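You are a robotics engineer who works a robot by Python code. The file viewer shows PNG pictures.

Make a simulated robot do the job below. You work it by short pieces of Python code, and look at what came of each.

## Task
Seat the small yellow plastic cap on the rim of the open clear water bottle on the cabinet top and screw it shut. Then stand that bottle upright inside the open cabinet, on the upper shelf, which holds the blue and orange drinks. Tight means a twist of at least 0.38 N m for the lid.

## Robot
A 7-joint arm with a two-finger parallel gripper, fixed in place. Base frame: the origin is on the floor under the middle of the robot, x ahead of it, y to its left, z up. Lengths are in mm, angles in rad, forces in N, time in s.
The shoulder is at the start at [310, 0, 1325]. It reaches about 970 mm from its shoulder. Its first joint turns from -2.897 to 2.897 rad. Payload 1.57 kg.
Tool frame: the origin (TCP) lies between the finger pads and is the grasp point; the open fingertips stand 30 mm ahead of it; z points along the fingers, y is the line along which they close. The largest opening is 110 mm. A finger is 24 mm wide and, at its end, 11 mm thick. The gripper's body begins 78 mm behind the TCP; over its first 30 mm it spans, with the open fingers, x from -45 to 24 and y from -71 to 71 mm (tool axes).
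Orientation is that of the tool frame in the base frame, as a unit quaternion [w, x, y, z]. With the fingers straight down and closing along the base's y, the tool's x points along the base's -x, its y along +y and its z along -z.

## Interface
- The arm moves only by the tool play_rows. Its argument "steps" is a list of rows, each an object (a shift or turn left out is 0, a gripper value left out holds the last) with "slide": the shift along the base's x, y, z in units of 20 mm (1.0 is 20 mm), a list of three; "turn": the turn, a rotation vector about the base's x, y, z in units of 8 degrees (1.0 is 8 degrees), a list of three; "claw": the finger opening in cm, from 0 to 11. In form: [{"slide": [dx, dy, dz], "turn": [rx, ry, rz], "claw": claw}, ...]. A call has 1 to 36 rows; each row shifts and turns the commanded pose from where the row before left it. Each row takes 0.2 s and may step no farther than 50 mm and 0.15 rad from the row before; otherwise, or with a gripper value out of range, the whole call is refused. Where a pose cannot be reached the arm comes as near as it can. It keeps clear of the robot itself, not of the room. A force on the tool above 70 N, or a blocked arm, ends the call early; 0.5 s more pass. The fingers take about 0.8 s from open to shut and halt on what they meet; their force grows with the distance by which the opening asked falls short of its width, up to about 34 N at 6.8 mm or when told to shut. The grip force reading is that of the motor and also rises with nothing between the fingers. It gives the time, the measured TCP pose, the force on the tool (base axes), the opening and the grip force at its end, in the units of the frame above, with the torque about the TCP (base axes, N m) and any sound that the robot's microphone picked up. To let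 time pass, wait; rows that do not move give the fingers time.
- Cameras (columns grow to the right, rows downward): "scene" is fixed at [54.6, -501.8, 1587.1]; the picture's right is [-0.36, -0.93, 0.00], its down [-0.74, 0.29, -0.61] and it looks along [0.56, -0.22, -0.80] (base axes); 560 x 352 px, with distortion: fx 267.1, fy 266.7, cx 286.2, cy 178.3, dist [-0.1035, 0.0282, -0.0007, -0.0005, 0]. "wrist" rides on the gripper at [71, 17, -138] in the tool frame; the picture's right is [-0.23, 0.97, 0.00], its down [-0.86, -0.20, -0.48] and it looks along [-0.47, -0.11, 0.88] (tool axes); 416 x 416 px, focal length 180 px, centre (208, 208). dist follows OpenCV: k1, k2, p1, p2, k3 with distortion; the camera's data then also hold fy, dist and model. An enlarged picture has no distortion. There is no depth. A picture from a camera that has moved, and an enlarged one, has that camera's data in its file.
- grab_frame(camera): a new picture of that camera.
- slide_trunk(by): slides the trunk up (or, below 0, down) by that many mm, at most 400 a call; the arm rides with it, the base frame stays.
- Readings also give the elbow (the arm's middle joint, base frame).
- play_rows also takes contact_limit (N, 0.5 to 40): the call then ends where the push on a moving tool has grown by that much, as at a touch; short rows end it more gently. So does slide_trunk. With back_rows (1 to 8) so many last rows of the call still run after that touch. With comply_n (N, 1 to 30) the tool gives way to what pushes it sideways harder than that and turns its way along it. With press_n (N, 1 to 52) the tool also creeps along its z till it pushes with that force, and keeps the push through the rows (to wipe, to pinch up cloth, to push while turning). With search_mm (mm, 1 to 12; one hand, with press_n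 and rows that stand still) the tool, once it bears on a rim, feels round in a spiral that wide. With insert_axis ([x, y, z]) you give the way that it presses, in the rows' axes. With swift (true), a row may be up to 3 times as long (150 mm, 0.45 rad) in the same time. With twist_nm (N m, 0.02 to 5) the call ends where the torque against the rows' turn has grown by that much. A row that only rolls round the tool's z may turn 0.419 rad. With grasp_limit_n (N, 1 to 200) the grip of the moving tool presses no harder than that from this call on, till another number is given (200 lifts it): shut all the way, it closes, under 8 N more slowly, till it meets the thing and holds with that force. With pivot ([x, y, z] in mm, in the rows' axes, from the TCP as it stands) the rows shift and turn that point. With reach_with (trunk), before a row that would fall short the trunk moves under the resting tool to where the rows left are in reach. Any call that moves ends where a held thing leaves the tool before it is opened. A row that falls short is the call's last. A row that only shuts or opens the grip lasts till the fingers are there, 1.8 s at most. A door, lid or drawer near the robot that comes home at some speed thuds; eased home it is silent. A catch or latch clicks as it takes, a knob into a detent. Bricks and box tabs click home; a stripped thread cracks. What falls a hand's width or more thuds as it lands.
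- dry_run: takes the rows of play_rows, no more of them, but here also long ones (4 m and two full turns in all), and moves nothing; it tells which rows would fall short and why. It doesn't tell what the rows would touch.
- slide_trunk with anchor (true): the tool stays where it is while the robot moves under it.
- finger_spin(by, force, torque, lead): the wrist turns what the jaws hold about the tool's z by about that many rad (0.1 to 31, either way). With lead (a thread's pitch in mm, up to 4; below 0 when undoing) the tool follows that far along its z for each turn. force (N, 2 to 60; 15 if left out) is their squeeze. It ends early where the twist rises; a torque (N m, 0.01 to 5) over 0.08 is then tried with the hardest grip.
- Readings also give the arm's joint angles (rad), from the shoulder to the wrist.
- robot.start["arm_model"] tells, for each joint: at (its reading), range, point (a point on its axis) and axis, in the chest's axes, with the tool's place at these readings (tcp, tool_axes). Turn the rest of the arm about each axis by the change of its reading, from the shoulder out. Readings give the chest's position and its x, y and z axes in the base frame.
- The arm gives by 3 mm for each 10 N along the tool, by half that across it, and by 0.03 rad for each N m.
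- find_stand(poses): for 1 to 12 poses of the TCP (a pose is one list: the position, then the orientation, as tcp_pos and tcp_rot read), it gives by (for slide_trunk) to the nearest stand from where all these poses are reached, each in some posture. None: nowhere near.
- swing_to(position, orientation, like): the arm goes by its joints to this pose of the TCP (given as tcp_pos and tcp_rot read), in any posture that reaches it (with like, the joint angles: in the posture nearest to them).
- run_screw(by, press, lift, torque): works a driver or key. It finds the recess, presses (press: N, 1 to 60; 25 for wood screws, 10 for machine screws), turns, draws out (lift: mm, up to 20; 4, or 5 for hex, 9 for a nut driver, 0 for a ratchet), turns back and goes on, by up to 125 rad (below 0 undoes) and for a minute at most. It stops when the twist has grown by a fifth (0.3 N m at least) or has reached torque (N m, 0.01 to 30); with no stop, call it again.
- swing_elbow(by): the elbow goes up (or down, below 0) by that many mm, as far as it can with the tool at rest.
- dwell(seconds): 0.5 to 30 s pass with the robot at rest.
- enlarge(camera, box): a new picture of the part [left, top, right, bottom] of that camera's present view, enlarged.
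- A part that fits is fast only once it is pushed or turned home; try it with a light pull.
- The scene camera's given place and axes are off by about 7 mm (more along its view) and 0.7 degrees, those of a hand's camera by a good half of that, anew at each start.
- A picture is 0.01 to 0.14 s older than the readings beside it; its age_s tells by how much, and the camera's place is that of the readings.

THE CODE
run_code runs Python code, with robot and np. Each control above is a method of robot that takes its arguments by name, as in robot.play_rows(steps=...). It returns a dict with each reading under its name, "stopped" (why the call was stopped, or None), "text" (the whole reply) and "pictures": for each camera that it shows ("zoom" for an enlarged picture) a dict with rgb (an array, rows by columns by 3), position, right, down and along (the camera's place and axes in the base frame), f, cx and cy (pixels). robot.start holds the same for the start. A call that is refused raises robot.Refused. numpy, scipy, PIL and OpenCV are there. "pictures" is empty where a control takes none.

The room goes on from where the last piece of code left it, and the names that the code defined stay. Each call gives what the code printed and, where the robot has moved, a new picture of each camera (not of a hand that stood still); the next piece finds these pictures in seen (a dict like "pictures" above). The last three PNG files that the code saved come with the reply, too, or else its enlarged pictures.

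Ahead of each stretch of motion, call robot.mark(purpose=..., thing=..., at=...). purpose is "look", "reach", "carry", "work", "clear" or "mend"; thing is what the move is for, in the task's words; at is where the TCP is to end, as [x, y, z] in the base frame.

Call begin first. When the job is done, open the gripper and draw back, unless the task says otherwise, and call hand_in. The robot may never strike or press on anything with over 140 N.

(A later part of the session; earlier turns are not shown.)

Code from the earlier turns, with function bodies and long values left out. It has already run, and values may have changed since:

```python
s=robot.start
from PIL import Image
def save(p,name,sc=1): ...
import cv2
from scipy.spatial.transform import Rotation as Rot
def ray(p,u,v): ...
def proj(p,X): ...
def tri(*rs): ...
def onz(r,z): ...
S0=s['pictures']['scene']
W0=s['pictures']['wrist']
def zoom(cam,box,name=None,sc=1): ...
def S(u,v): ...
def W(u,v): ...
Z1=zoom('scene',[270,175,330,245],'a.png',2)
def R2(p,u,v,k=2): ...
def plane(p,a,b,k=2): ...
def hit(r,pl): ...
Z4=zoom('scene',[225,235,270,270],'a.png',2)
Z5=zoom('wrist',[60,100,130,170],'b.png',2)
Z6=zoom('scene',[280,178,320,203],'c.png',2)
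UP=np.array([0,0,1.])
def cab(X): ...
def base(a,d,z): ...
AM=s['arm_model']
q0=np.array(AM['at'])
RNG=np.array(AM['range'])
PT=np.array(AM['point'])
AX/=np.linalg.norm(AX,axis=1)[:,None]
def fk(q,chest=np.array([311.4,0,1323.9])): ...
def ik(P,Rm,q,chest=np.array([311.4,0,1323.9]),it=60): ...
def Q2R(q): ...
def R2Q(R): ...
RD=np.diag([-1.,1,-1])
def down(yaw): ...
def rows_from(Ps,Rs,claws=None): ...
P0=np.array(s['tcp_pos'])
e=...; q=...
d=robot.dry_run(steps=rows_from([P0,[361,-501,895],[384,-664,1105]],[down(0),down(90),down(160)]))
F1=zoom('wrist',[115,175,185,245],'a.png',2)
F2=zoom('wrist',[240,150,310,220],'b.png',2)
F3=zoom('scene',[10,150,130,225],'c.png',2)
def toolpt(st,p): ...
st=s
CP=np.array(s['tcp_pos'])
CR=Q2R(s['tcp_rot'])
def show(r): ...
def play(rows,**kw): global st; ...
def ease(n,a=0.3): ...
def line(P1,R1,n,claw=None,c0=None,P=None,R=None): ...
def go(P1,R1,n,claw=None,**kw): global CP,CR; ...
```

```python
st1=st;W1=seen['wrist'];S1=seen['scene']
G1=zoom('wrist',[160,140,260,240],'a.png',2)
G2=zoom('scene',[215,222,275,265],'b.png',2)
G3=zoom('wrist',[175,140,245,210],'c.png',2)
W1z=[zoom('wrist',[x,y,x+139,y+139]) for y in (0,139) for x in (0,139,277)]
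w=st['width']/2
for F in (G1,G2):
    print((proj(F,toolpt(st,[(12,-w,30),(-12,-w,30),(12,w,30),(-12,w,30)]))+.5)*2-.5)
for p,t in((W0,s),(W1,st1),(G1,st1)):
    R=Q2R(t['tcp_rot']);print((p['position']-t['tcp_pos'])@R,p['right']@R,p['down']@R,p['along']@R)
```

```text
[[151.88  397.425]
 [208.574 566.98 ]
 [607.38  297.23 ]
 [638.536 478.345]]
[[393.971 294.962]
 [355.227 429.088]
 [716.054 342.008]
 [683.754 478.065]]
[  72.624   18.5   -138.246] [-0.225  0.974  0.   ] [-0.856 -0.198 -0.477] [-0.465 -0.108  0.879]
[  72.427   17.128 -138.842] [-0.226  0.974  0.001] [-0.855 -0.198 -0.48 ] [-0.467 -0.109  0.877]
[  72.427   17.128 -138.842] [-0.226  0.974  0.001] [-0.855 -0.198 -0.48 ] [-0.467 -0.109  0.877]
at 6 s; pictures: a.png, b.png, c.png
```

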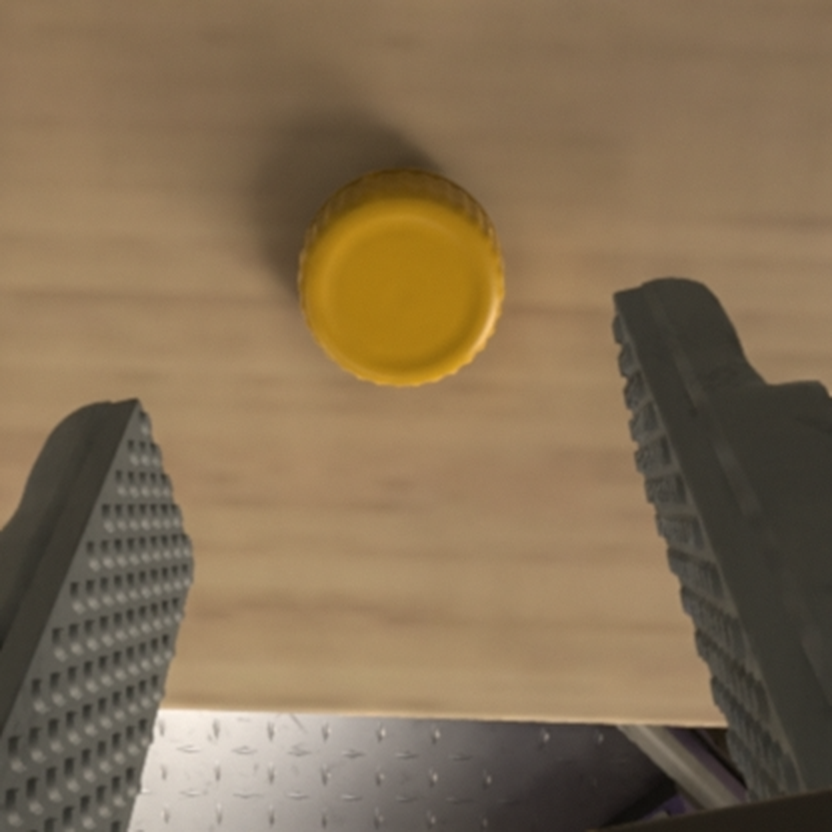

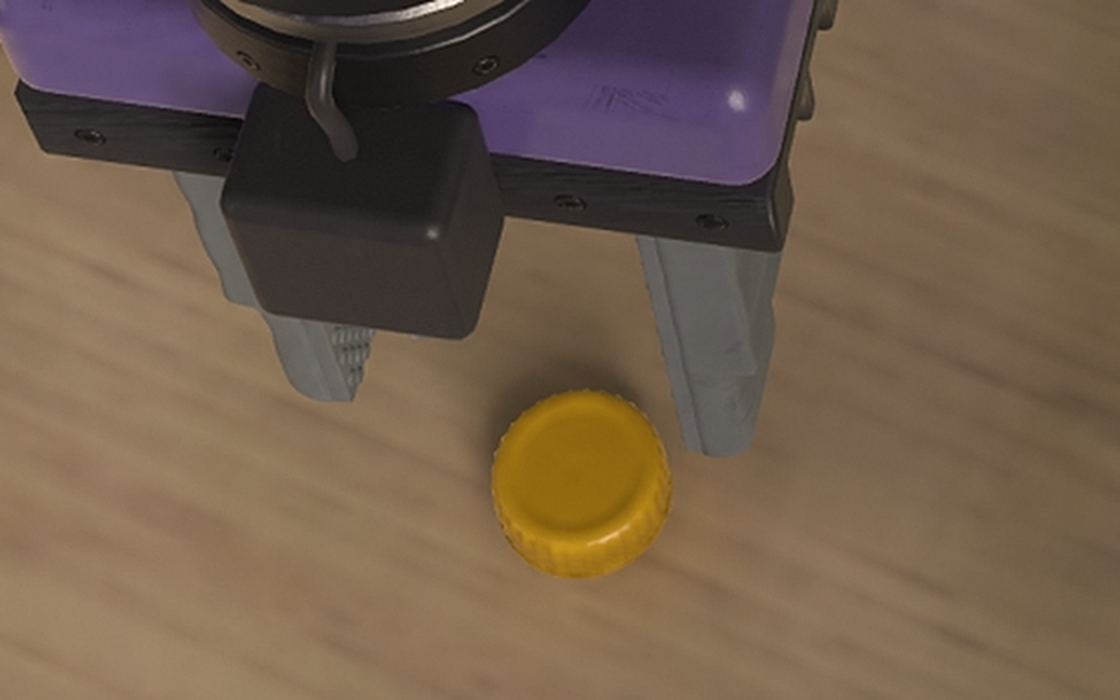

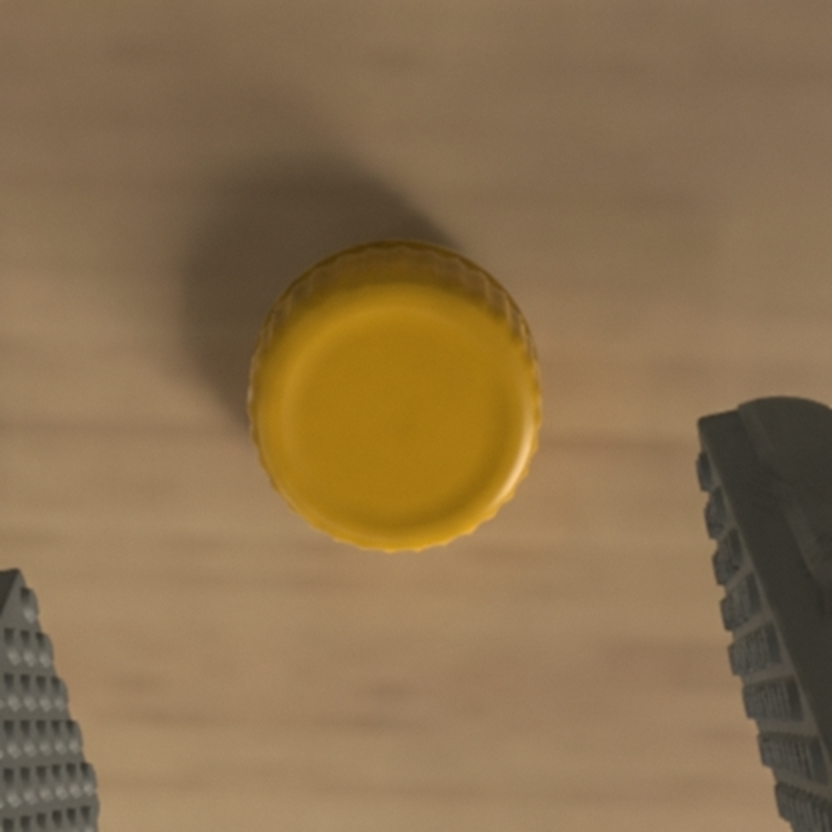

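```python
from scipy.optimize import least_squares
def yellow_hull(p,th=0.62):
    rgb=p['rgb'].astype(float);sat=1-rgb[...,2]/np.maximum(rgb[...,0],1)
    sat=cv2.resize(cv2.GaussianBlur(sat,(0,0),0.8),None,fx=2,fy=2,interpolation=cv2.INTER_CUBIC)
    big=cv2.resize(rgb[...,0],None,fx=2,fy=2)
    m=((sat>th)&(big>55)).astype(np.uint8)
    c=max(cv2.findContours(m,cv2.RETR_EXTERNAL,cv2.CHAIN_APPROX_NONE)[0],key=cv2.contourArea)
    return (cv2.convexHull(c)[:,0]+.5)/2-.5
ANG=np.linspace(0,2*np.pi,24,endpoint=False);DIRS=np.c_[np.cos(ANG),np.sin(ANG)]
TH=np.linspace(0,2*np.pi,120,endpoint=False)
def circ(r,z): return np.c_[r*np.cos(TH),r*np.sin(TH),np.full(len(TH),z)]
def capmodel(r,h,f):
    return np.vstack([circ(r,-h)]+[circ(r-f+f*np.cos(a),-f+f*np.sin(a)) for a in np.linspace(0,np.pi/2,7)])
def ortho(R):
    u,_,v=np.linalg.svd(R);return u@v
RW0=ortho(np.array([[-0.2255,0.974,0.0],[-0.8555,-0.198,-0.4787],[-0.466,-0.108,0.878]]).T);TW0=np.array([72,17.5,-138.4])
RS0=ortho(np.array([S0['right'],S0['down'],S0['along']]).T);TS0=S0['position']
def camof(p,T,R):
    d={k:v for k,v in p.items()};d['position']=T;d['right'],d['down'],d['along']=R.T;return d
def unpack(x):
    return TW0+x[0:3],Rot.from_rotvec(x[3:6]/1000).as_matrix()@RW0,TS0+x[6:9],Rot.from_rotvec(x[9:12]/1000).as_matrix()@RS0
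states=[s,st1]
def posex(x,i):
    o=20+6*i;return np.array(states[i]['tcp_pos'])+x[o:o+3],Rot.from_rotvec(x[o+3:o+6]/1000).as_matrix()@Q2R(states[i]['tcp_rot'])
def camx(x,p,kind,i):
    TW,RW,TS,RS=unpack(x)
    if kind=='s': return camof(p,TS,RS)
    P,R=posex(x,i);return camof(p,P+R@TW,R@RW)
fobs=[(F1,'w',0,1,-1,428,222),(F1,'w',0,-1,-1,522,451),(F2,'w',0,1,1,264,225),(F3,'s',0,1,1,358,517),(F3,'s',0,-1,1,375,433),(F3,'s',0,1,-1,920,360),
(G1,'w',1,1,-1,137,399),(G1,'w',1,1,1,614,294),(G2,'s',1,-1,-1,352,402),(G2,'s',1,-1,1,687,451)]
cobs=[(Z4,'s',0,yellow_hull(Z4)),(Z5,'w',0,yellow_hull(Z5)),(G3,'w',1,yellow_hull(G3,.6))]
wpics=[W0,W1]
def res(x):
    r=[x[0:3]/2.5,x[3:6]/5,x[6:9]/6,x[9:12]/9,[(x[12]-1.3)/1,(x[18]-2)/1,(x[19]-12)/.3]]
    for i in range(len(states)):
        r+=[x[20+6*i:23+6*i]/.5,x[23+6*i:26+6*i]/1.5]
        P,R=posex(x,i);r.append((P+R@TW0-wpics[i]['position'])/.6)
    for p,kd,i,sx,sy,u,v in fobs:
        P,R=posex(x,i);c=camx(x,p,kd,i)
        r.append(((proj(c,P+R@np.array([sx*x[19],sy*(states[i]['width']/2+x[12]),30]))[0]+.5)*2-.5-[u,v])/2.5)
    M=capmodel(x[16],x[17],x[18])+x[13:16]
    for p,kd,i,h in cobs:
        c=camx(x,p,kd,i);r.append(((proj(c,M)@DIRS.T).max(0)-(h@DIRS.T).max(0))/1.5)
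    return np.concatenate(r)
x0=np.zeros(20+6*len(states));x0[12:20]=[1.3,361,-501,875,15.5,12,2,12]
o=least_squares(res,x0);X1=o.x;sd=np.sqrt(np.diag(np.linalg.inv(o.jac.T@o.jac)))
print(X1,'\n',sd,'\n',o.fun[:55],o.cost)
```

```text
[  -1.545   -0.616    0.757   -2.479    3.447    2.264   -3.975    5.498
    8.537   -3.878    4.261   -7.451    0.994  360.144 -500.828  871.632
   15.633   12.253    2.231   11.572   -0.453    0.494   -0.155    0.296
    0.385   -0.699    0.414   -0.066    0.225    0.04    -0.017    0.091] 
 [0.578 0.503 0.66  2.196 2.674 2.223 3.143 2.741 1.694 2.797 4.604 3.778
 0.192 0.436 0.436 1.2   0.118 1.048 0.985 0.128 0.375 0.379 0.38  1.337
 1.372 1.428 0.381 0.383 0.383 1.426 1.432 1.471] 
 [-0.618 -0.246  0.303 -0.496  0.689  0.453 -0.662  0.916  1.423 -0.431
  0.473 -0.828 -0.306  0.231 -1.428 -0.907  0.988 -0.31   0.197  0.257
 -0.466  0.393 -0.828  0.056  0.828 -0.133  0.45   0.027 -0.011  0.061
 -0.232 -0.289 -0.366 -0.465  0.156  0.344  0.166  0.1   -0.23   0.067
 -0.265  0.166 -0.059 -0.318  0.138  0.467  0.171  0.023 -0.291 -0.792
  0.595 -0.287  0.238  0.245 -0.006] 10.306769432681497
at 6 s; pictures: none, as the robot has not moved
```

```python
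CP=posex(X1,1)[0];CR=Q2R(st['tcp_rot'])
robot.mark(purpose='reach',thing='yellow plastic cap',at=[360.1,-500.8,892.3])
go([360.1,-500.8,892.3],down(150),8,claw=4.4)
st2=st
H1=zoom('wrist',[160,145,260,245],'a.png',2)
H2=zoom('scene',[215,228,275,271],'b.png',2)
```

```text
stopped None
  clock 7.9
  tcp_pos [360.1, -501.6, 891.6]
  tcp_rot [0.002, 0.966, -0.259, 0.003]
  force [0.0, 0.5, -1.2]
  moment [-0.01, -0.02, 0.0]
  width 43.8
  grasp_force 0.0
  joint angles [0.679, 1.388, 1.899, 1.688, 1.808, 1.272, -1.909]
  elbow [578.3, -260.7, 1242.9]
  joints allow a turn about the tool's z of [4.887, -1.571]
  trunk travel left (down, up) [-500.0, 110.0]
  chest position [311.7, 0.2, 1325.0]
at 8 s; pictures: scene, wrist, a.png, b.png
```

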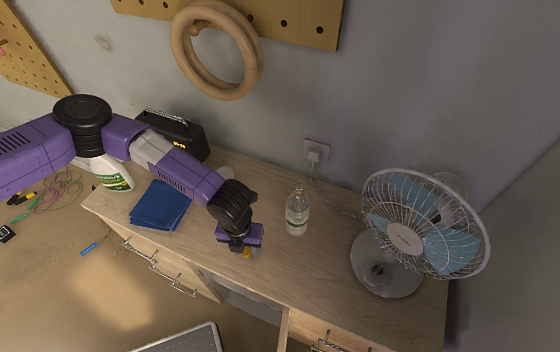

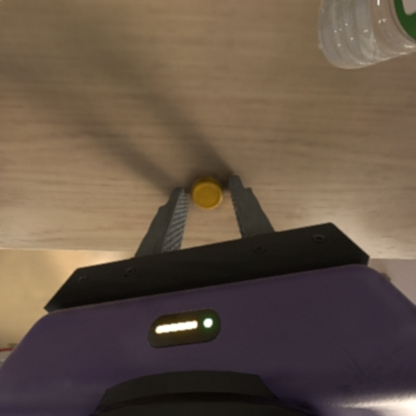

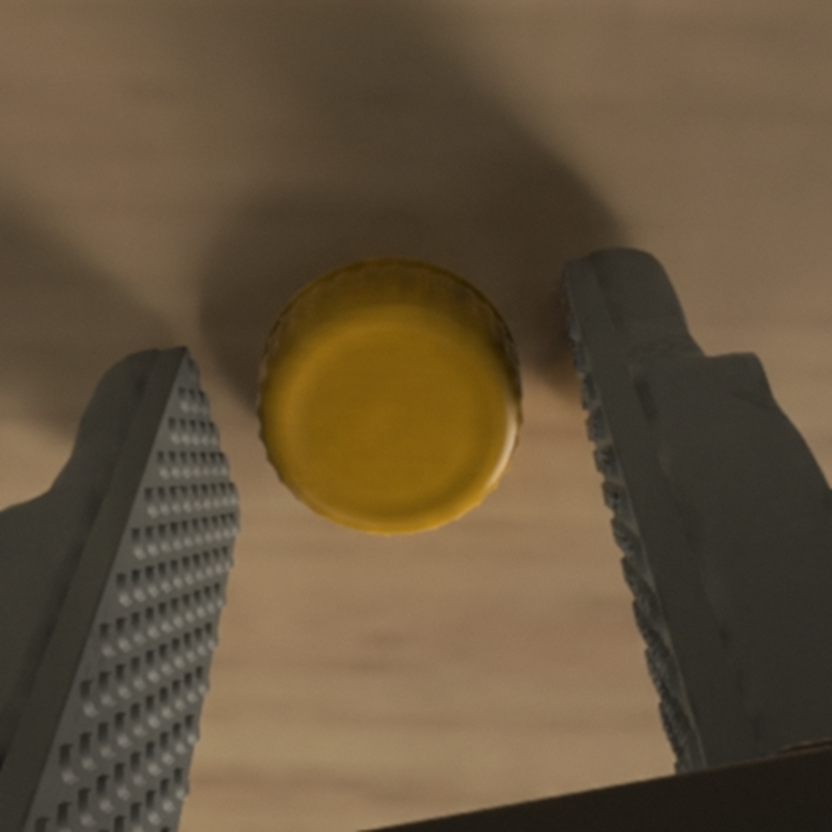

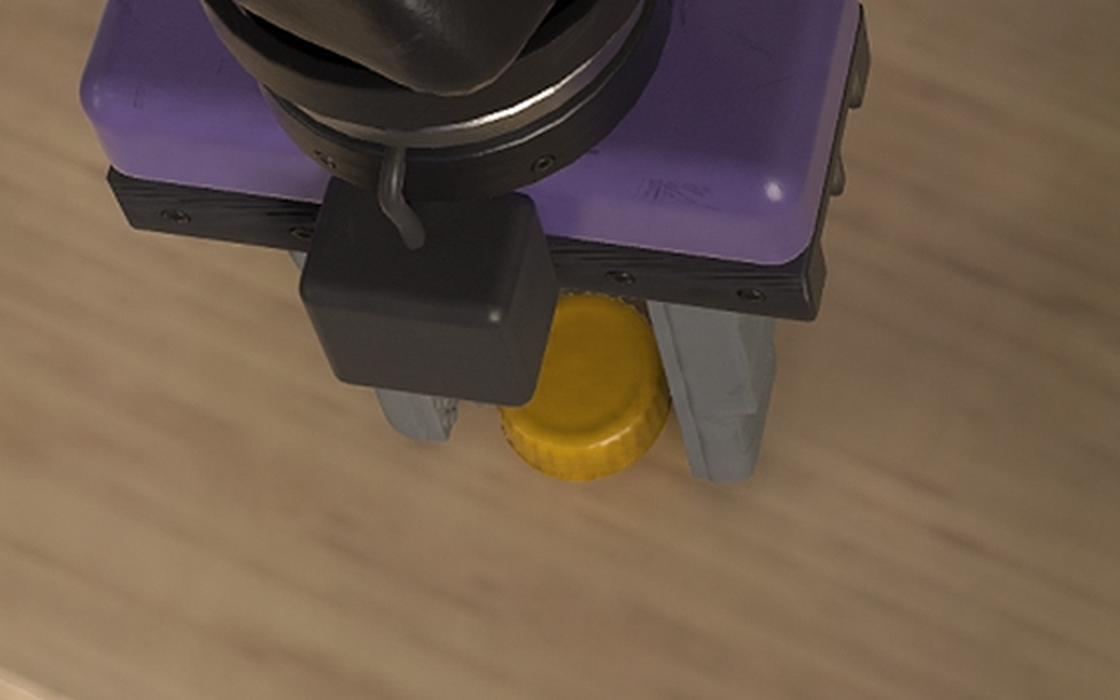

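```python
W2=seen['wrist'];states=[s,st1,st2];wpics=[W0,W1,W2]
fobs+=[(H1,'w',2,1,-1,187,346),(H1,'w',2,1,1,566,264),(H2,'s',2,-1,-1,448,441),(H2,'s',2,-1,1,695,478)]
cobs+=[(H1,'w',2,yellow_hull(H1,.62))]
o=least_squares(res,np.r_[X1,np.zeros(6)]);X2=o.x;sd=np.sqrt(np.diag(np.linalg.inv(o.jac.T@o.jac)))
print(X2,'\n',sd,o.cost)
P,R=posex(X2,2);print('cap top in tool',(X2[13:16]-P)@R,P)
print(o.fun[-24:])
W2z=[zoom('wrist',[x,y,x+139,y+139]) for y in (0,139) for x in (0,139,277)]
```

```text
[  -1.496   -0.824    0.652   -2.943    3.652    1.092   -4.356    5.398
    8.516   -4.279    3.429   -7.196    1.011  360.548 -501.153  871.803
   15.562   12.953    2.392   11.599   -0.395    0.457   -0.129    0.016
    0.139   -0.446    0.71    -0.339    0.086   -0.443   -0.505    0.088
   -0.718    0.64     0.367   -0.227   -0.206   -0.055] 
 [0.512 0.449 0.557 1.983 2.484 2.113 2.854 2.65  1.441 2.691 3.983 3.58
 0.146 0.311 0.315 0.975 0.1   0.948 0.976 0.122 0.37  0.375 0.379 1.306
 1.351 1.418 0.293 0.293 0.337 1.355 1.359 1.468 0.288 0.293 0.347 1.411
 1.408 1.474] 18.131822176144837
cap top in tool [ 0.963 -0.465 20.17 ] [ 359.382 -500.96   891.967]
[ 0.468  0.613  1.193 -0.28  -0.347 -0.495 -0.476 -0.249 -0.095  0.522
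  0.571  0.666  1.061 -0.178 -0.274 -0.019 -0.097 -0.     0.011 -0.192
 -0.28  -0.381 -0.436  0.906]
at 8 s; pictures: 038_zoom.png, 039_zoom.png, 040_zoom.png
```

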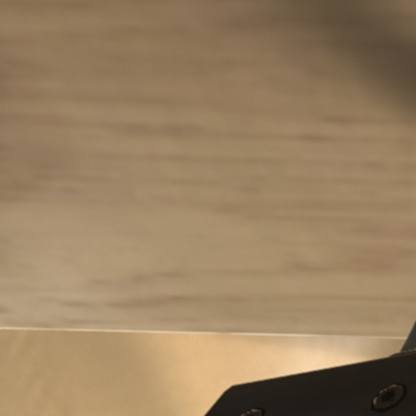

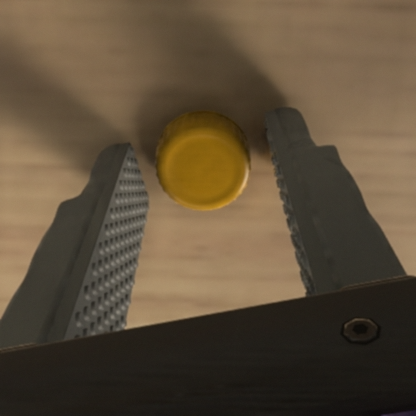

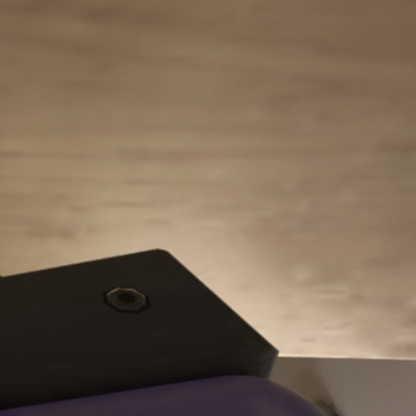

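```python
play([{'slide':[0.9/20,-0.3/20,0],'claw':3.6},{'claw':0},{'claw':0}])
CP=P+[0.9,-0.3,0];st3=st
H3=zoom('wrist',[160,145,260,245],'a.png',2)
save(W1z[2],'b.png',2)
Z1c=camx(X2,Z1,'s',0);Z6c=camx(X2,Z6,'s',0)
B=onz(R2(Z1c,523,525),862);T,e=tri(R2(Z6c,537,243),(B,UP));print(B,T,e)
```

```text
stopped None
  clock 9.0
  tcp_pos [361.1, -502.0, 891.9]
  tcp_rot [0.002, 0.966, -0.259, 0.003]
  force [0.6, 0.7, -1.0]
  mean force [0.16, -0.09, -0.06]
  moment [-0.01, 0.0, 0.02]
  width 30.2
  grasp_force 33.9
  joint angles [0.677, 1.386, 1.899, 1.682, 1.806, 1.272, -1.904]
  elbow [578.3, -260.7, 1242.9]
  joints allow a turn about the tool's z of [4.887, -1.571]
  trunk travel left (down, up) [-500.0, 110.0]
  chest position [311.7, 0.2, 1325.0]
[ 379.961 -665.717  862.   ] [ 380.165 -665.317 1077.366] [0.4, 0.4]
at 9 s; pictures: scene, wrist, a.png, b.png
```

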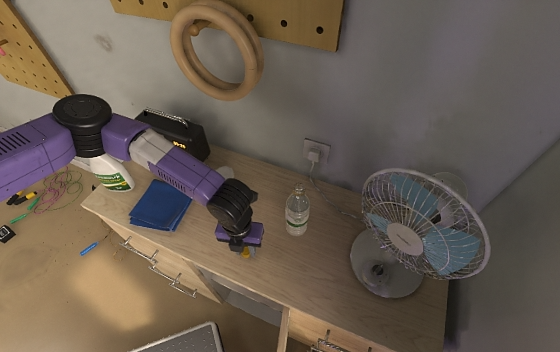

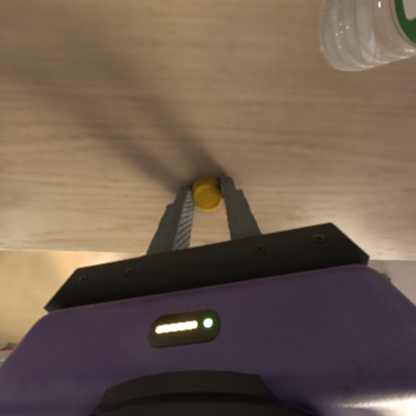

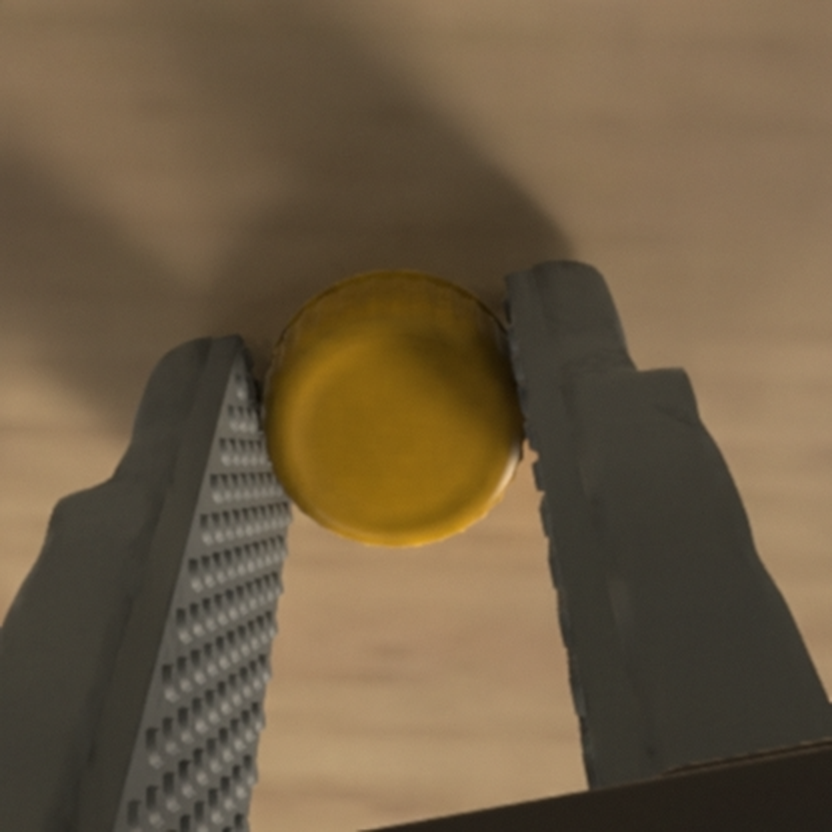

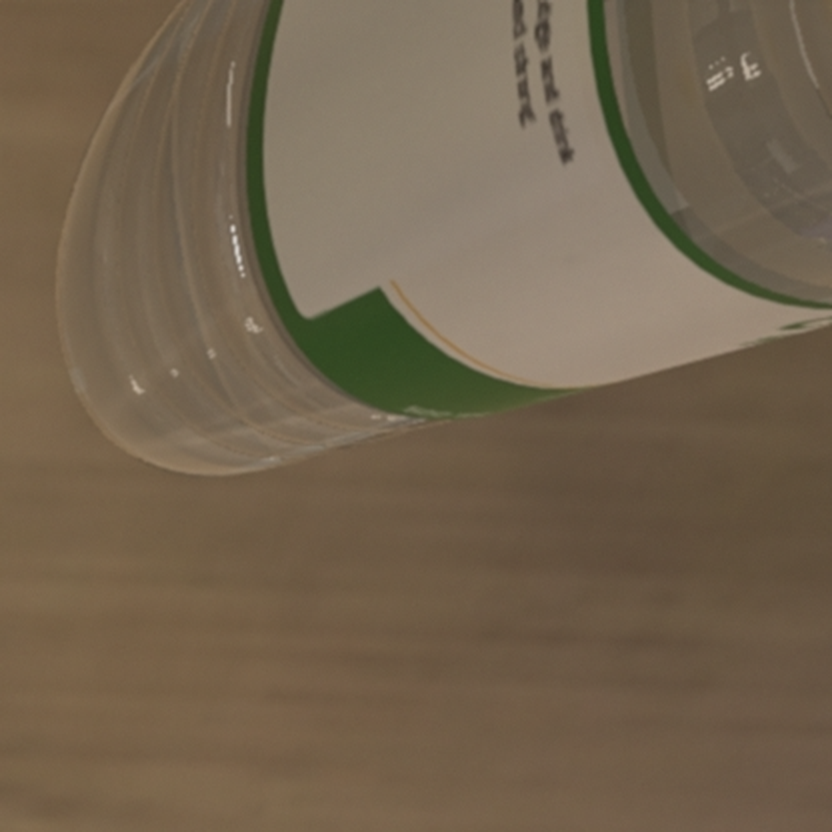

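```python
from math import comb
def bez(C,ts):
    C=np.array(C,float);n=len(C)-1
    u=np.linspace(0,1,400)[:,None];pts=sum(comb(n,i)*u**i*(1-u)**(n-i)*C[i] for i in range(n+1))
    L=np.r_[0,np.cumsum(np.linalg.norm(np.diff(pts,axis=0),axis=1))];L/=L[-1]
    return np.stack([np.interp(ts,L,pts[:,j]) for j in range(3)],1)
ts=ease(16);tgt=np.array([380.2,-665.3,1140])
Ps=bez([CP,CP+[0,0,240],[368,-560,1185],tgt],ts)
Rs=[down(150+68*t) for t in ts]
print(Ps)
robot.mark(purpose='carry',thing='yellow plastic cap',at=[380.2,-665.3,1105])
play(rows_from(Ps,Rs));CP=tgt;CR=Rs[-1];st4=st
J1=zoom('wrist',[160,135,260,235],'a.png',2)
J2=zoom('scene',[272,160,332,203],'b.png',2)
```

```text
[[ 360.282 -501.26   891.967]
 [ 360.283 -501.268  896.813]
 [ 360.299 -501.386  910.836]
 [ 360.362 -501.872  932.543]
 [ 360.519 -503.077  959.612]
 [ 360.81  -505.324  989.129]
 [ 361.262 -508.833 1018.664]
 [ 361.926 -514.019 1047.944]
 [ 362.882 -521.554 1076.695]
 [ 364.265 -532.547 1104.272]
 [ 366.281 -548.759 1129.036]
 [ 369.12  -571.912 1147.186]
 [ 372.536 -600.212 1154.411]
 [ 375.718 -626.969 1152.316]
 [ 378.162 -647.787 1146.71 ]
 [ 379.684 -660.852 1141.853]
 [ 380.2   -665.3   1140.   ]]
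  stopped None
  clock 12.6
  tcp_pos [382.2, -667.8, 1138.3]
  tcp_rot [0.003, 0.945, 0.326, 0.004]
  force [0.7, 0.6, -0.2]
  moment [0.01, 0.01, 0.02]
  width 30.2
  grasp_force 33.6
  joint angles [1.005, 1.693, 1.62, 0.981, 1.452, 1.599, -2.649]
  elbow [479.3, -342.4, 1367.6]
  joints allow a turn about the tool's z of [5.585, -0.349]
  trunk travel left (down, up) [-500.0, 110.0]
  chest position [311.6, -0.2, 1325.1]
at 13 s; pictures: scene, wrist, a.png, b.png
```

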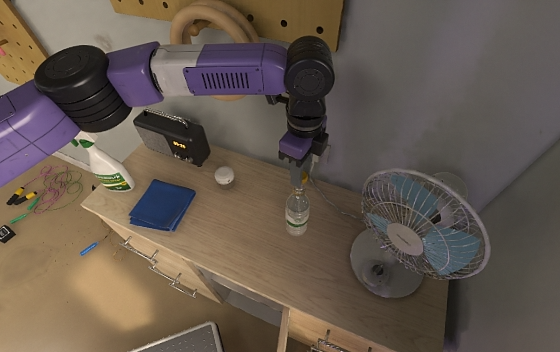

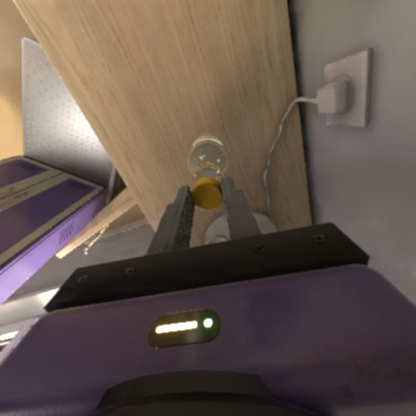

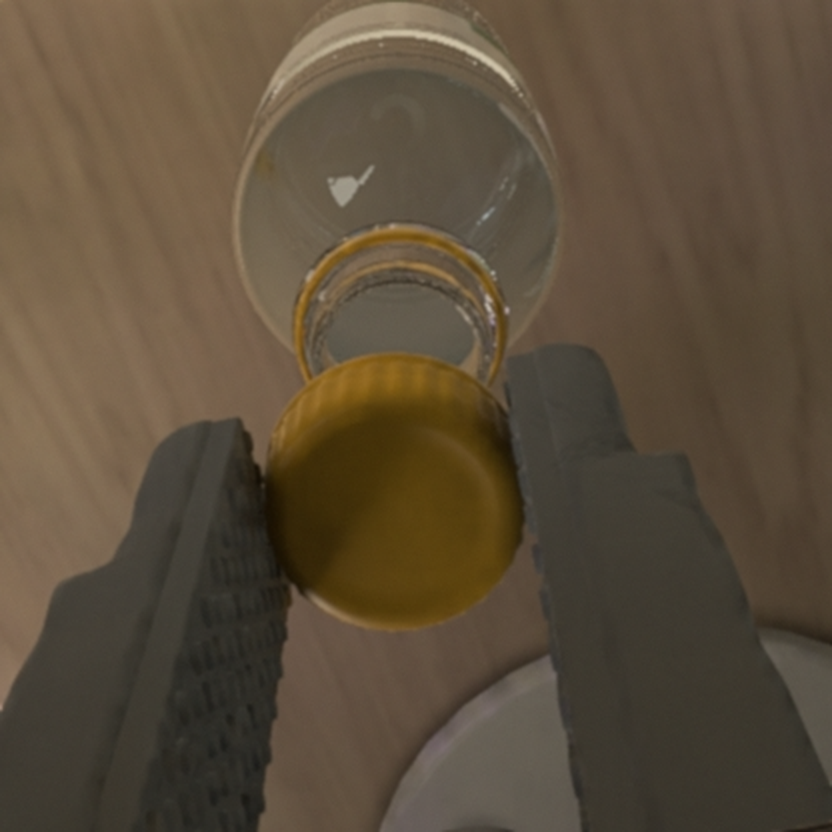

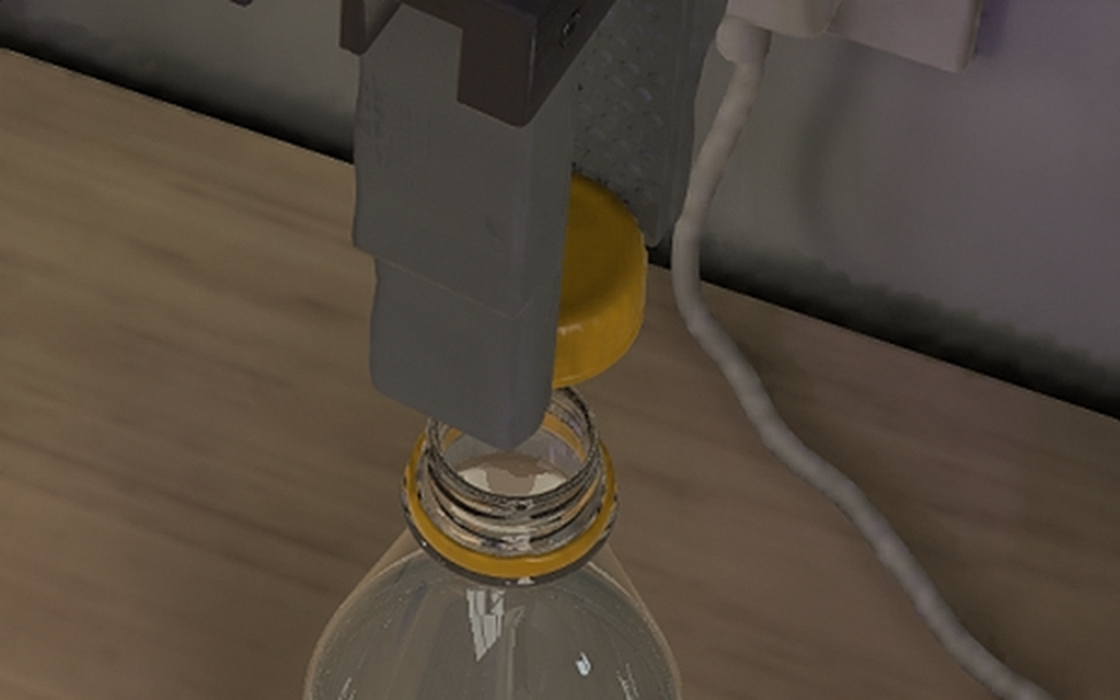

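```python
W4=seen['wrist'];S4=seen['scene']
J3=zoom('wrist',[178,155,238,215],'a.png',2)
J4=zoom('scene',[280,168,325,198],'b.png',2)
def ymask(p,th):
    rgb=cv2.resize(cv2.GaussianBlur(p['rgb'].astype(float),(0,0),0.8),None,fx=2,fy=2,interpolation=cv2.INTER_CUBIC)
    return (1-rgb[...,2]/np.maximum(rgb[...,0],1))
im=np.zeros((832,832+1120));im[:,:832]=ymask(J3,0);im[:700,832:]=ymask(J4,0)
Image.fromarray((np.clip(im,0,1)*255).astype(np.uint8)).save('c.png')
```

```text
at 13 s; pictures: a.png, b.png, c.png
```

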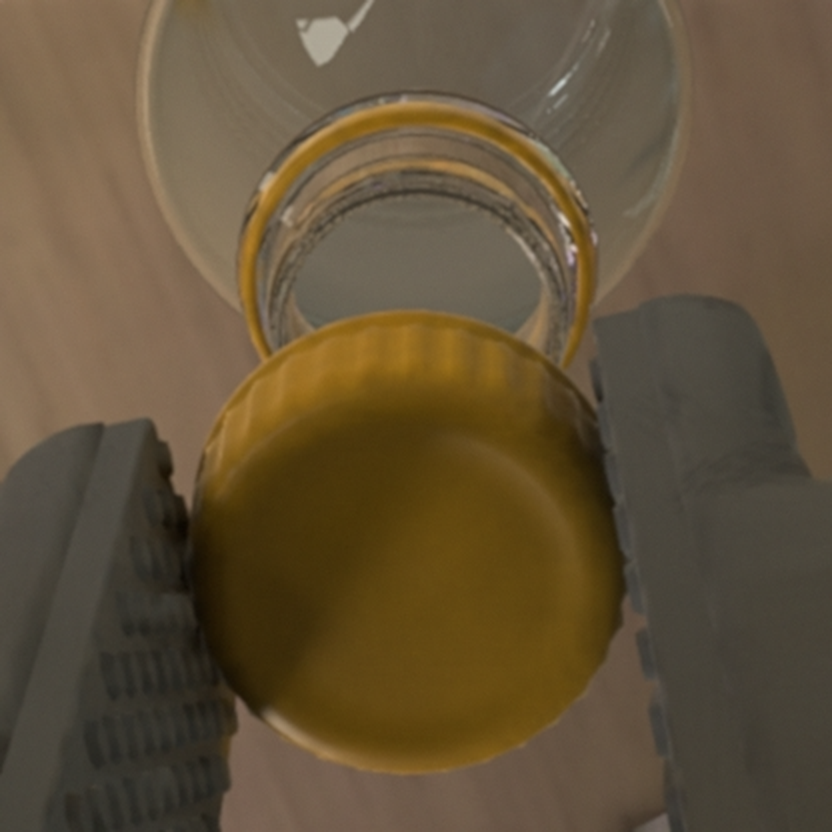

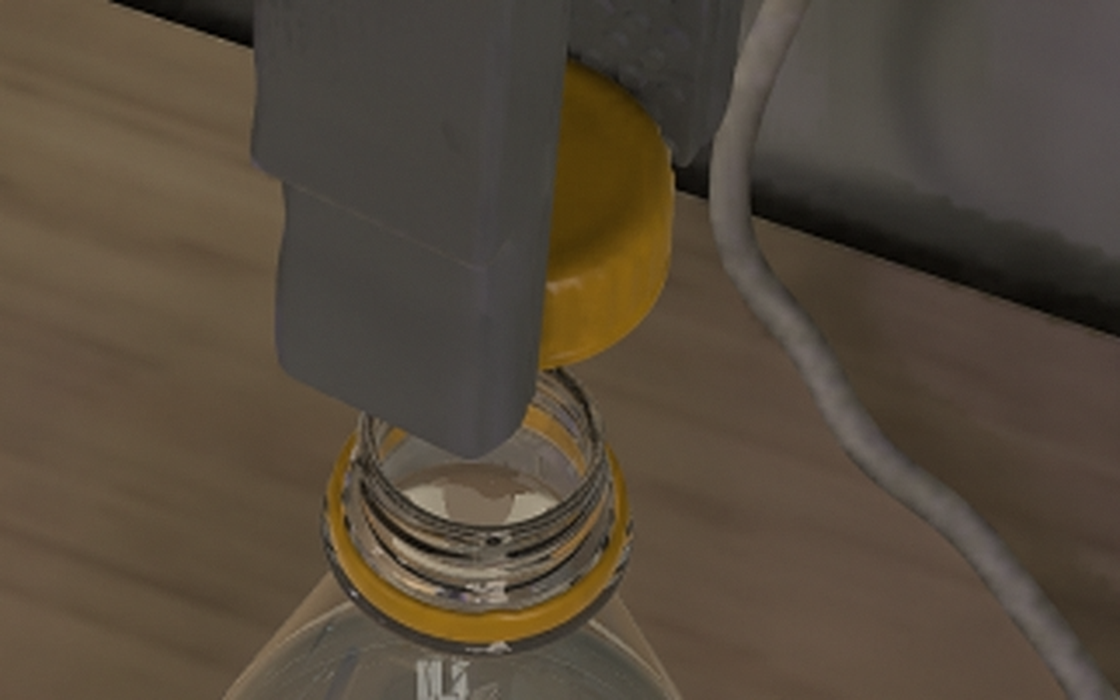

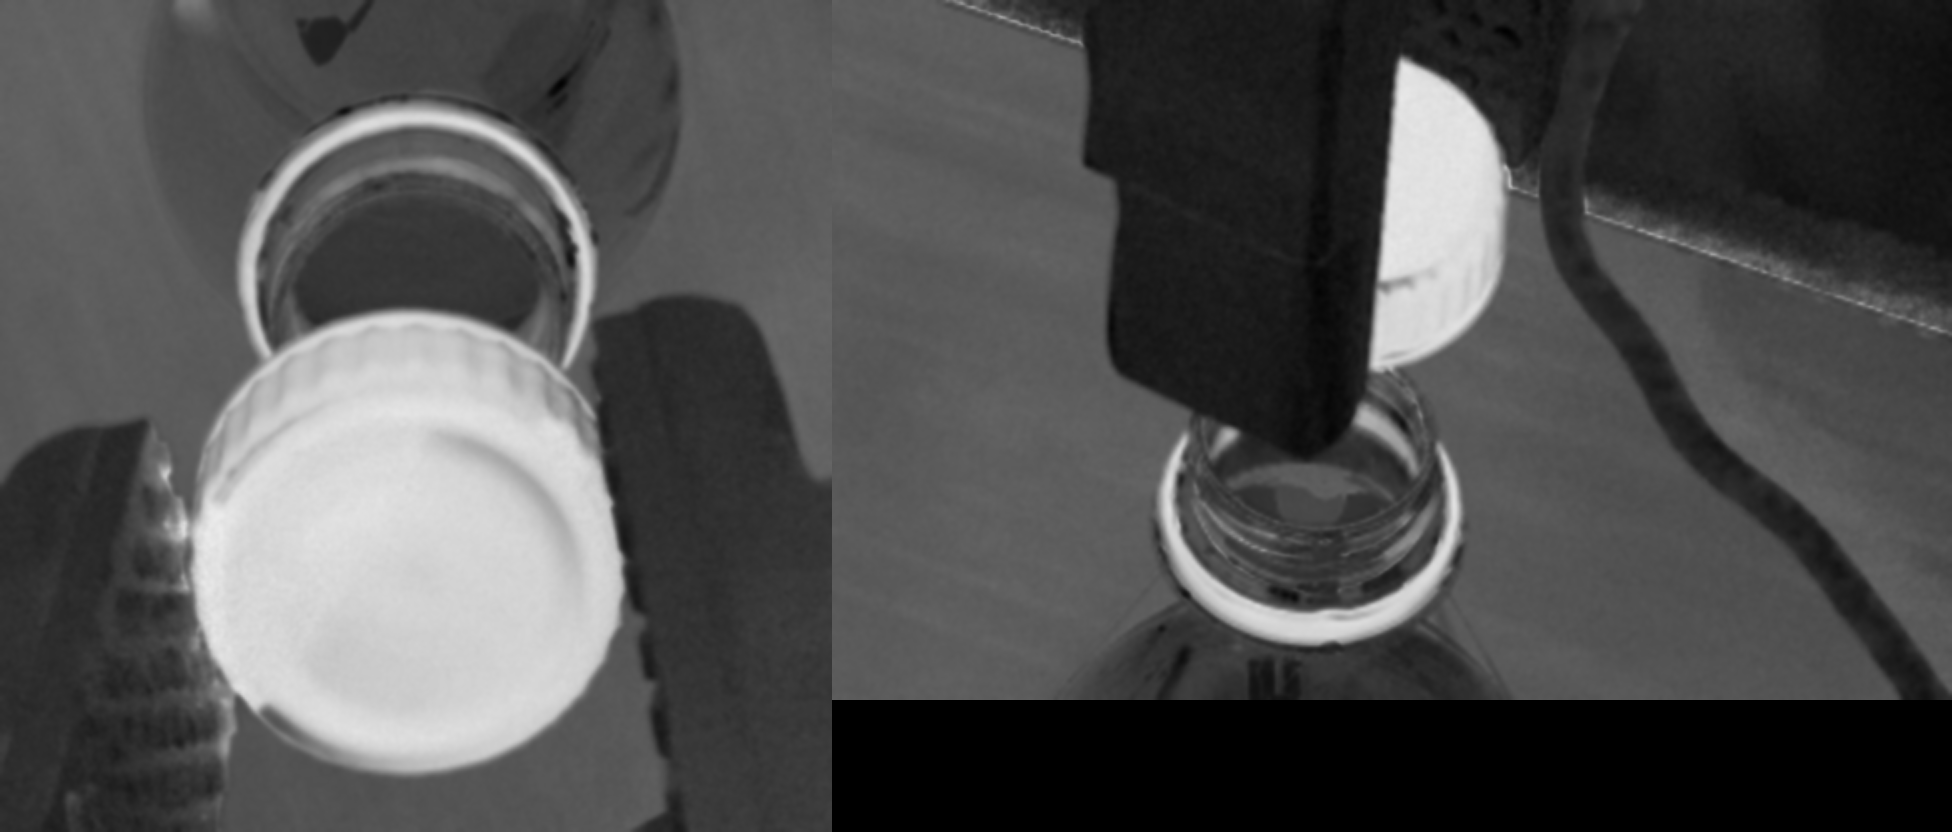

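```python
def maskpts(p,th,fn):
    m=(ymask(p,0)>th).astype(np.uint8);m=cv2.morphologyEx(m,cv2.MORPH_OPEN,np.ones((5,5),np.uint8))
    v,u=np.nonzero(m);k=fn(u,v)
    return (cv2.convexHull(np.c_[u[k],v[k]].astype(np.int32))[:,0]+.5)/2-.5
def dirs(a,b,n): t=np.radians(np.linspace(a,b,n));return np.c_[np.cos(t),np.sin(t)]
ringW=maskpts(J3,.58,lambda u,v:(v<345)&(v>80)&(u>220)&(u<610))
capW=maskpts(J3,.58,lambda u,v:(((u-408)/222)**2+((v-541)/238)**2<1.03))
ringS=maskpts(J4,.58,lambda u,v:(v>440)&(u>300)&(u<660))
capS=maskpts(J4,.58,lambda u,v:(v<372)&(u>530)&(u<678))
ringS0=maskpts(Z6,.58,lambda u,v:(v>240)&(v<520)&(u>330)&(u<740))
states=[s,st1,st2,st4];wpics=[W0,W1,W2,W4]
def sup(c,M,h,D): return (proj(c,M)@D.T).max(0)-(h@D.T).max(0)
def res2(y):
    x=y[:44];cp=y[44:47];N=y[47:50];rr=y[50]
    P,R=posex(x,3);r=[res(x),(cp-[0,0,20.2])/[1,.3,.7]]
    M=(capmodel(x[16],x[17],x[18])*[1,1,-1]+cp)@R.T+P
    r+=[sup(camx(x,J3,'w',3),M,capW,np.vstack([dirs(30,130,6),dirs(220,310,6)]))/1.2,sup(camx(x,J4,'s',3),M,capS,dirs(-60,75,10))/1.]
    G=np.vstack([circ(rr,0),circ(rr,2.5)])+N
    r+=[sup(camx(x,J3,'w',3),G,ringW,dirs(170,370,14))/1.,sup(camx(x,J4,'s',3),G,ringS,dirs(-5,185,10))/1.,sup(camx(x,Z6,'s',3),G,ringS0,dirs(-5,185,10))/1.]
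    return np.concatenate(r)
o=least_squares(res2,np.r_[X2,np.zeros(6),0,0,20.2,380,-665,1062,15.3]);Y=o.x;sd=np.sqrt(np.diag(np.linalg.inv(o.jac.T@o.jac)))
print(Y,'\n',sd,o.cost);print(o.fun[-56:])
X4=Y[:44];P,R=posex(X4,3);N=Y[47:50]
print('P',P,'cap bottom',P+R@(Y[44:47]+[0,0,X4[17]]),'ring',N,'tool z',R[:,2])
RIM,e=tri(R2(camx(X4,Z6,'s',0),537,243),(N,UP));print('rim',RIM,e)
print(camx(X4,J3,'w',3)['position'],J3['position'],W4['position'])
```

```text
[  -1.801   -0.717    0.73    -2.151    5.382    0.526   -4.741    7.376
    8.73    -6.211    3.223   -9.481    0.967  360.483 -501.28   871.301
   15.607   12.424    2.118   11.629   -0.289    0.556   -0.154    0.454
   -0.301   -0.256    0.592   -0.427    0.117   -0.675   -0.288    0.081
   -0.762    0.531    0.347   -0.352   -0.173   -0.022   -0.123    1.078
    0.199   -0.225   -0.459    0.65    -0.505   -0.056   19.694  384.125
 -667.11  1056.379   15.775] 
 [0.486 0.434 0.5   1.923 2.282 2.065 1.503 2.157 0.988 2.171 2.258 2.657
 0.136 0.308 0.279 0.76  0.082 0.663 0.75  0.119 0.361 0.369 0.364 1.285
 1.319 1.407 0.281 0.264 0.332 1.344 1.354 1.467 0.286 0.264 0.344 1.403
 1.408 1.473 0.379 0.328 0.369 1.32  1.431 1.485 0.233 0.126 0.554 0.416
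 0.36  0.709 0.06 ] 44.47659214334284
[ 1.276  0.05  -0.78  -0.861  1.163  0.378 -0.625 -1.823  0.972  0.887
  1.168 -1.308 -0.663 -0.209  0.212 -0.515  0.409 -0.815 -0.343  0.081
  0.323 -0.068  0.085 -1.166 -0.964  0.562  0.845 -0.163 -0.211  0.398
  0.275  0.211  0.537 -1.082 -1.769 -0.204  0.553  0.91   1.242 -0.673
 -0.792 -1.028 -0.837  0.303  1.409 -1.05  -0.136  0.767  1.01  -0.474
 -0.289 -0.448 -0.162  0.842  1.994 -0.918]
P [ 382.077 -666.722 1138.499] cap bottom [ 381.965 -667.096 1106.38 ] ring [ 384.125 -667.11  1056.379] tool z [ 0.01  -0.003 -1.   ]
rim [ 384.153 -667.058 1070.948] [0.1, 0.1]
[ 446.295 -636.158 1276.718] [ 447.8 -634.3 1277.7] [ 447.8 -634.3 1277.7]
at 13 s; pictures: none, as the robot has not moved
```

```python
CP=P.copy();CR=R.copy()
robot.mark(purpose='carry',thing='yellow plastic cap',at=[384.4,-666.9,1096])
go([384.4,-666.9,1106.5],down(218),6);st5=st
K1=zoom('wrist',[178,155,238,215],'a.png',2)
K2=zoom('scene',[280,172,325,202],'b.png',2)
```

```text
stopped None
  clock 14.1
  tcp_pos [382.7, -667.4, 1107.0]
  tcp_rot [-0.002, 0.946, 0.325, 0.0]
  force [0.1, -0.7, 0.8]
  moment [0.03, 0.01, 0.03]
  width 30.2
  grasp_force 33.8
  joint angles [1.0, 1.648, 1.639, 0.984, 1.468, 1.559, -2.644]
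  elbow [483.9, -341.4, 1351.5]
  joints allow a turn about the tool's z of [5.585, -0.349]
  trunk travel left (down, up) [-500.0, 110.0]
  chest position [311.7, -0.2, 1325.0]
at 14 s; pictures: scene, wrist, a.png, b.png
```

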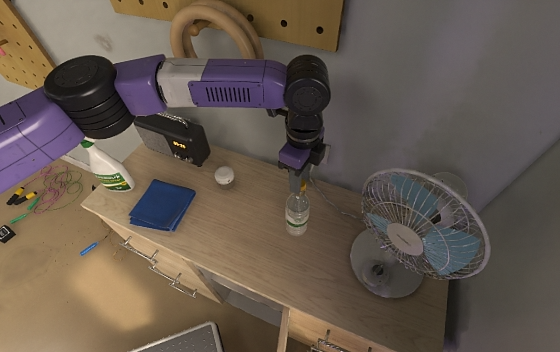

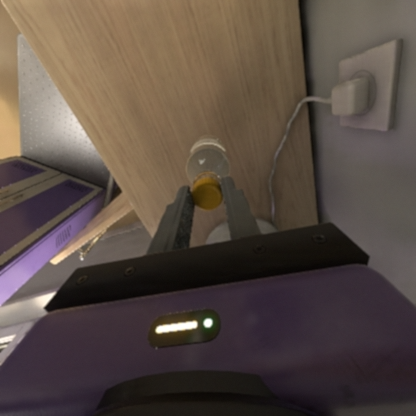

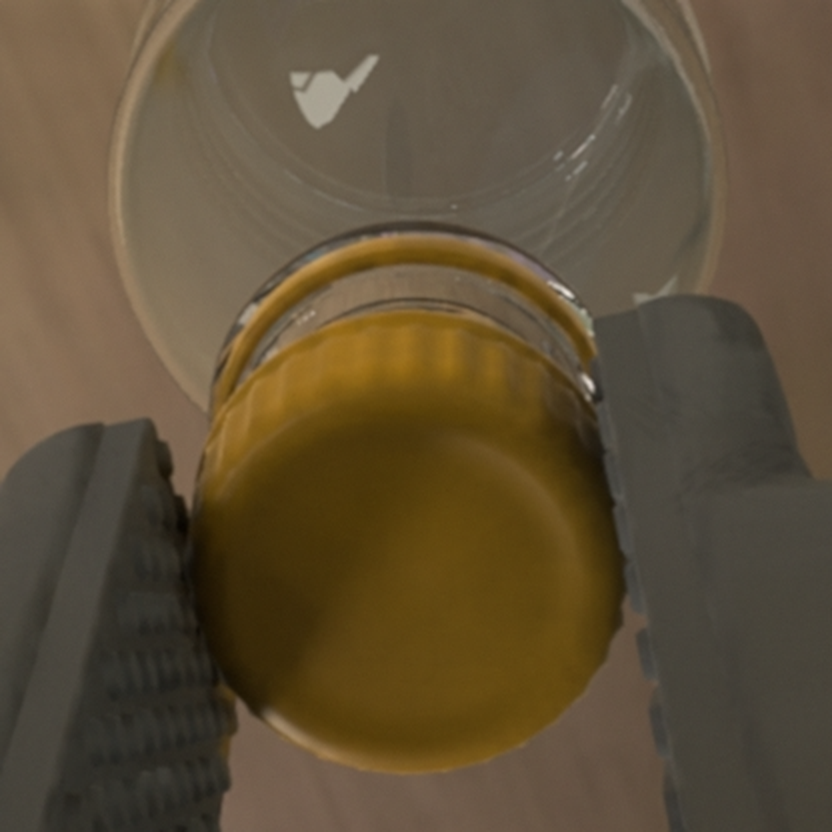

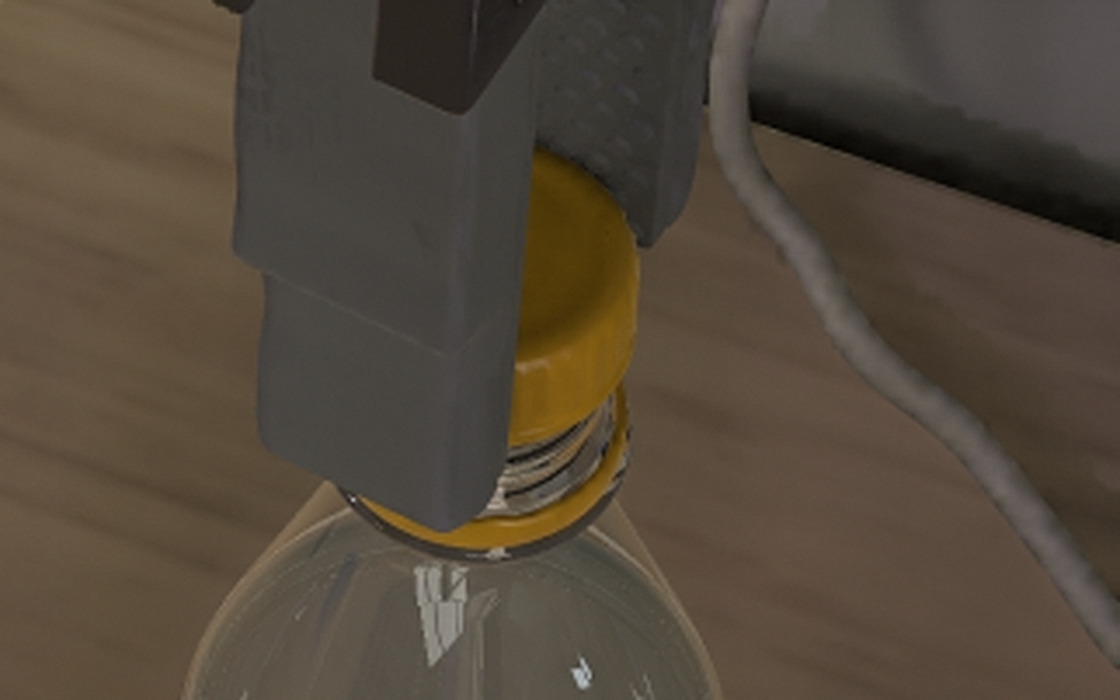

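```python
ringW5=maskpts(K1,.58,lambda u,v:(v<400)&(v>220)&(u>200)&(u<600))
capS5=maskpts(K2,.58,lambda u,v:(v<446)&(u>505)&(u<640)&(((u-490)/150)**2+(np.maximum(v-325,0)/124)**2<1.02))
def res5(d):
    P=np.array(st5['tcp_pos'])+d[:3];R=Rot.from_rotvec(d[3:]/1000).as_matrix()@Q2R(st5['tcp_rot'])
    TW,RW,TS,RS=unpack(X4)
    G=np.vstack([circ(Y[50],0),circ(Y[50],2.5)])+N
    M=(capmodel(*X4[16:19])*[1,1,-1]+Y[44:47])@R.T+P
    return np.r_[d[:3]/.5,d[3:]/1.5,sup(camof(K1,P+R@TW,R@RW),G,ringW5,dirs(210,320,10)),sup(camof(K2,TS,RS),M,capS5,dirs(-60,70,10))]
o=least_squares(res5,np.zeros(6));d=o.x;print(d,o.fun)
P=np.array(st5['tcp_pos'])+d[:3];R=Rot.from_rotvec(d[3:]/1000).as_matrix()@Q2R(st5['tcp_rot'])
cb=P+R@(Y[44:47]+[0,0,X4[17]]);print(P,cb,cb-RIM,R[:,2])
L0=zoom('scene',[270,175,330,245],'a.png',2)
L1=zoom('scene',[240,40,500,300],'b.png',2)
```

```text
[ 2.158  0.69  -1.159  0.938 -1.17  -0.006] [ 4.316  1.38  -2.318  0.625 -0.78  -0.004  1.026  1.446  0.808  0.9
 -0.435  0.572 -0.324  0.147  0.57   0.588 -1.244 -1.142 -0.301  0.958
  0.723 -0.836 -2.413 -1.959  0.044  0.94 ]
[ 384.858 -666.71  1105.841] [ 384.421 -666.825 1073.723] [0.268 0.233 2.775] [-0.     0.005 -1.   ]
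at 14 s; pictures: a.png, b.png
```

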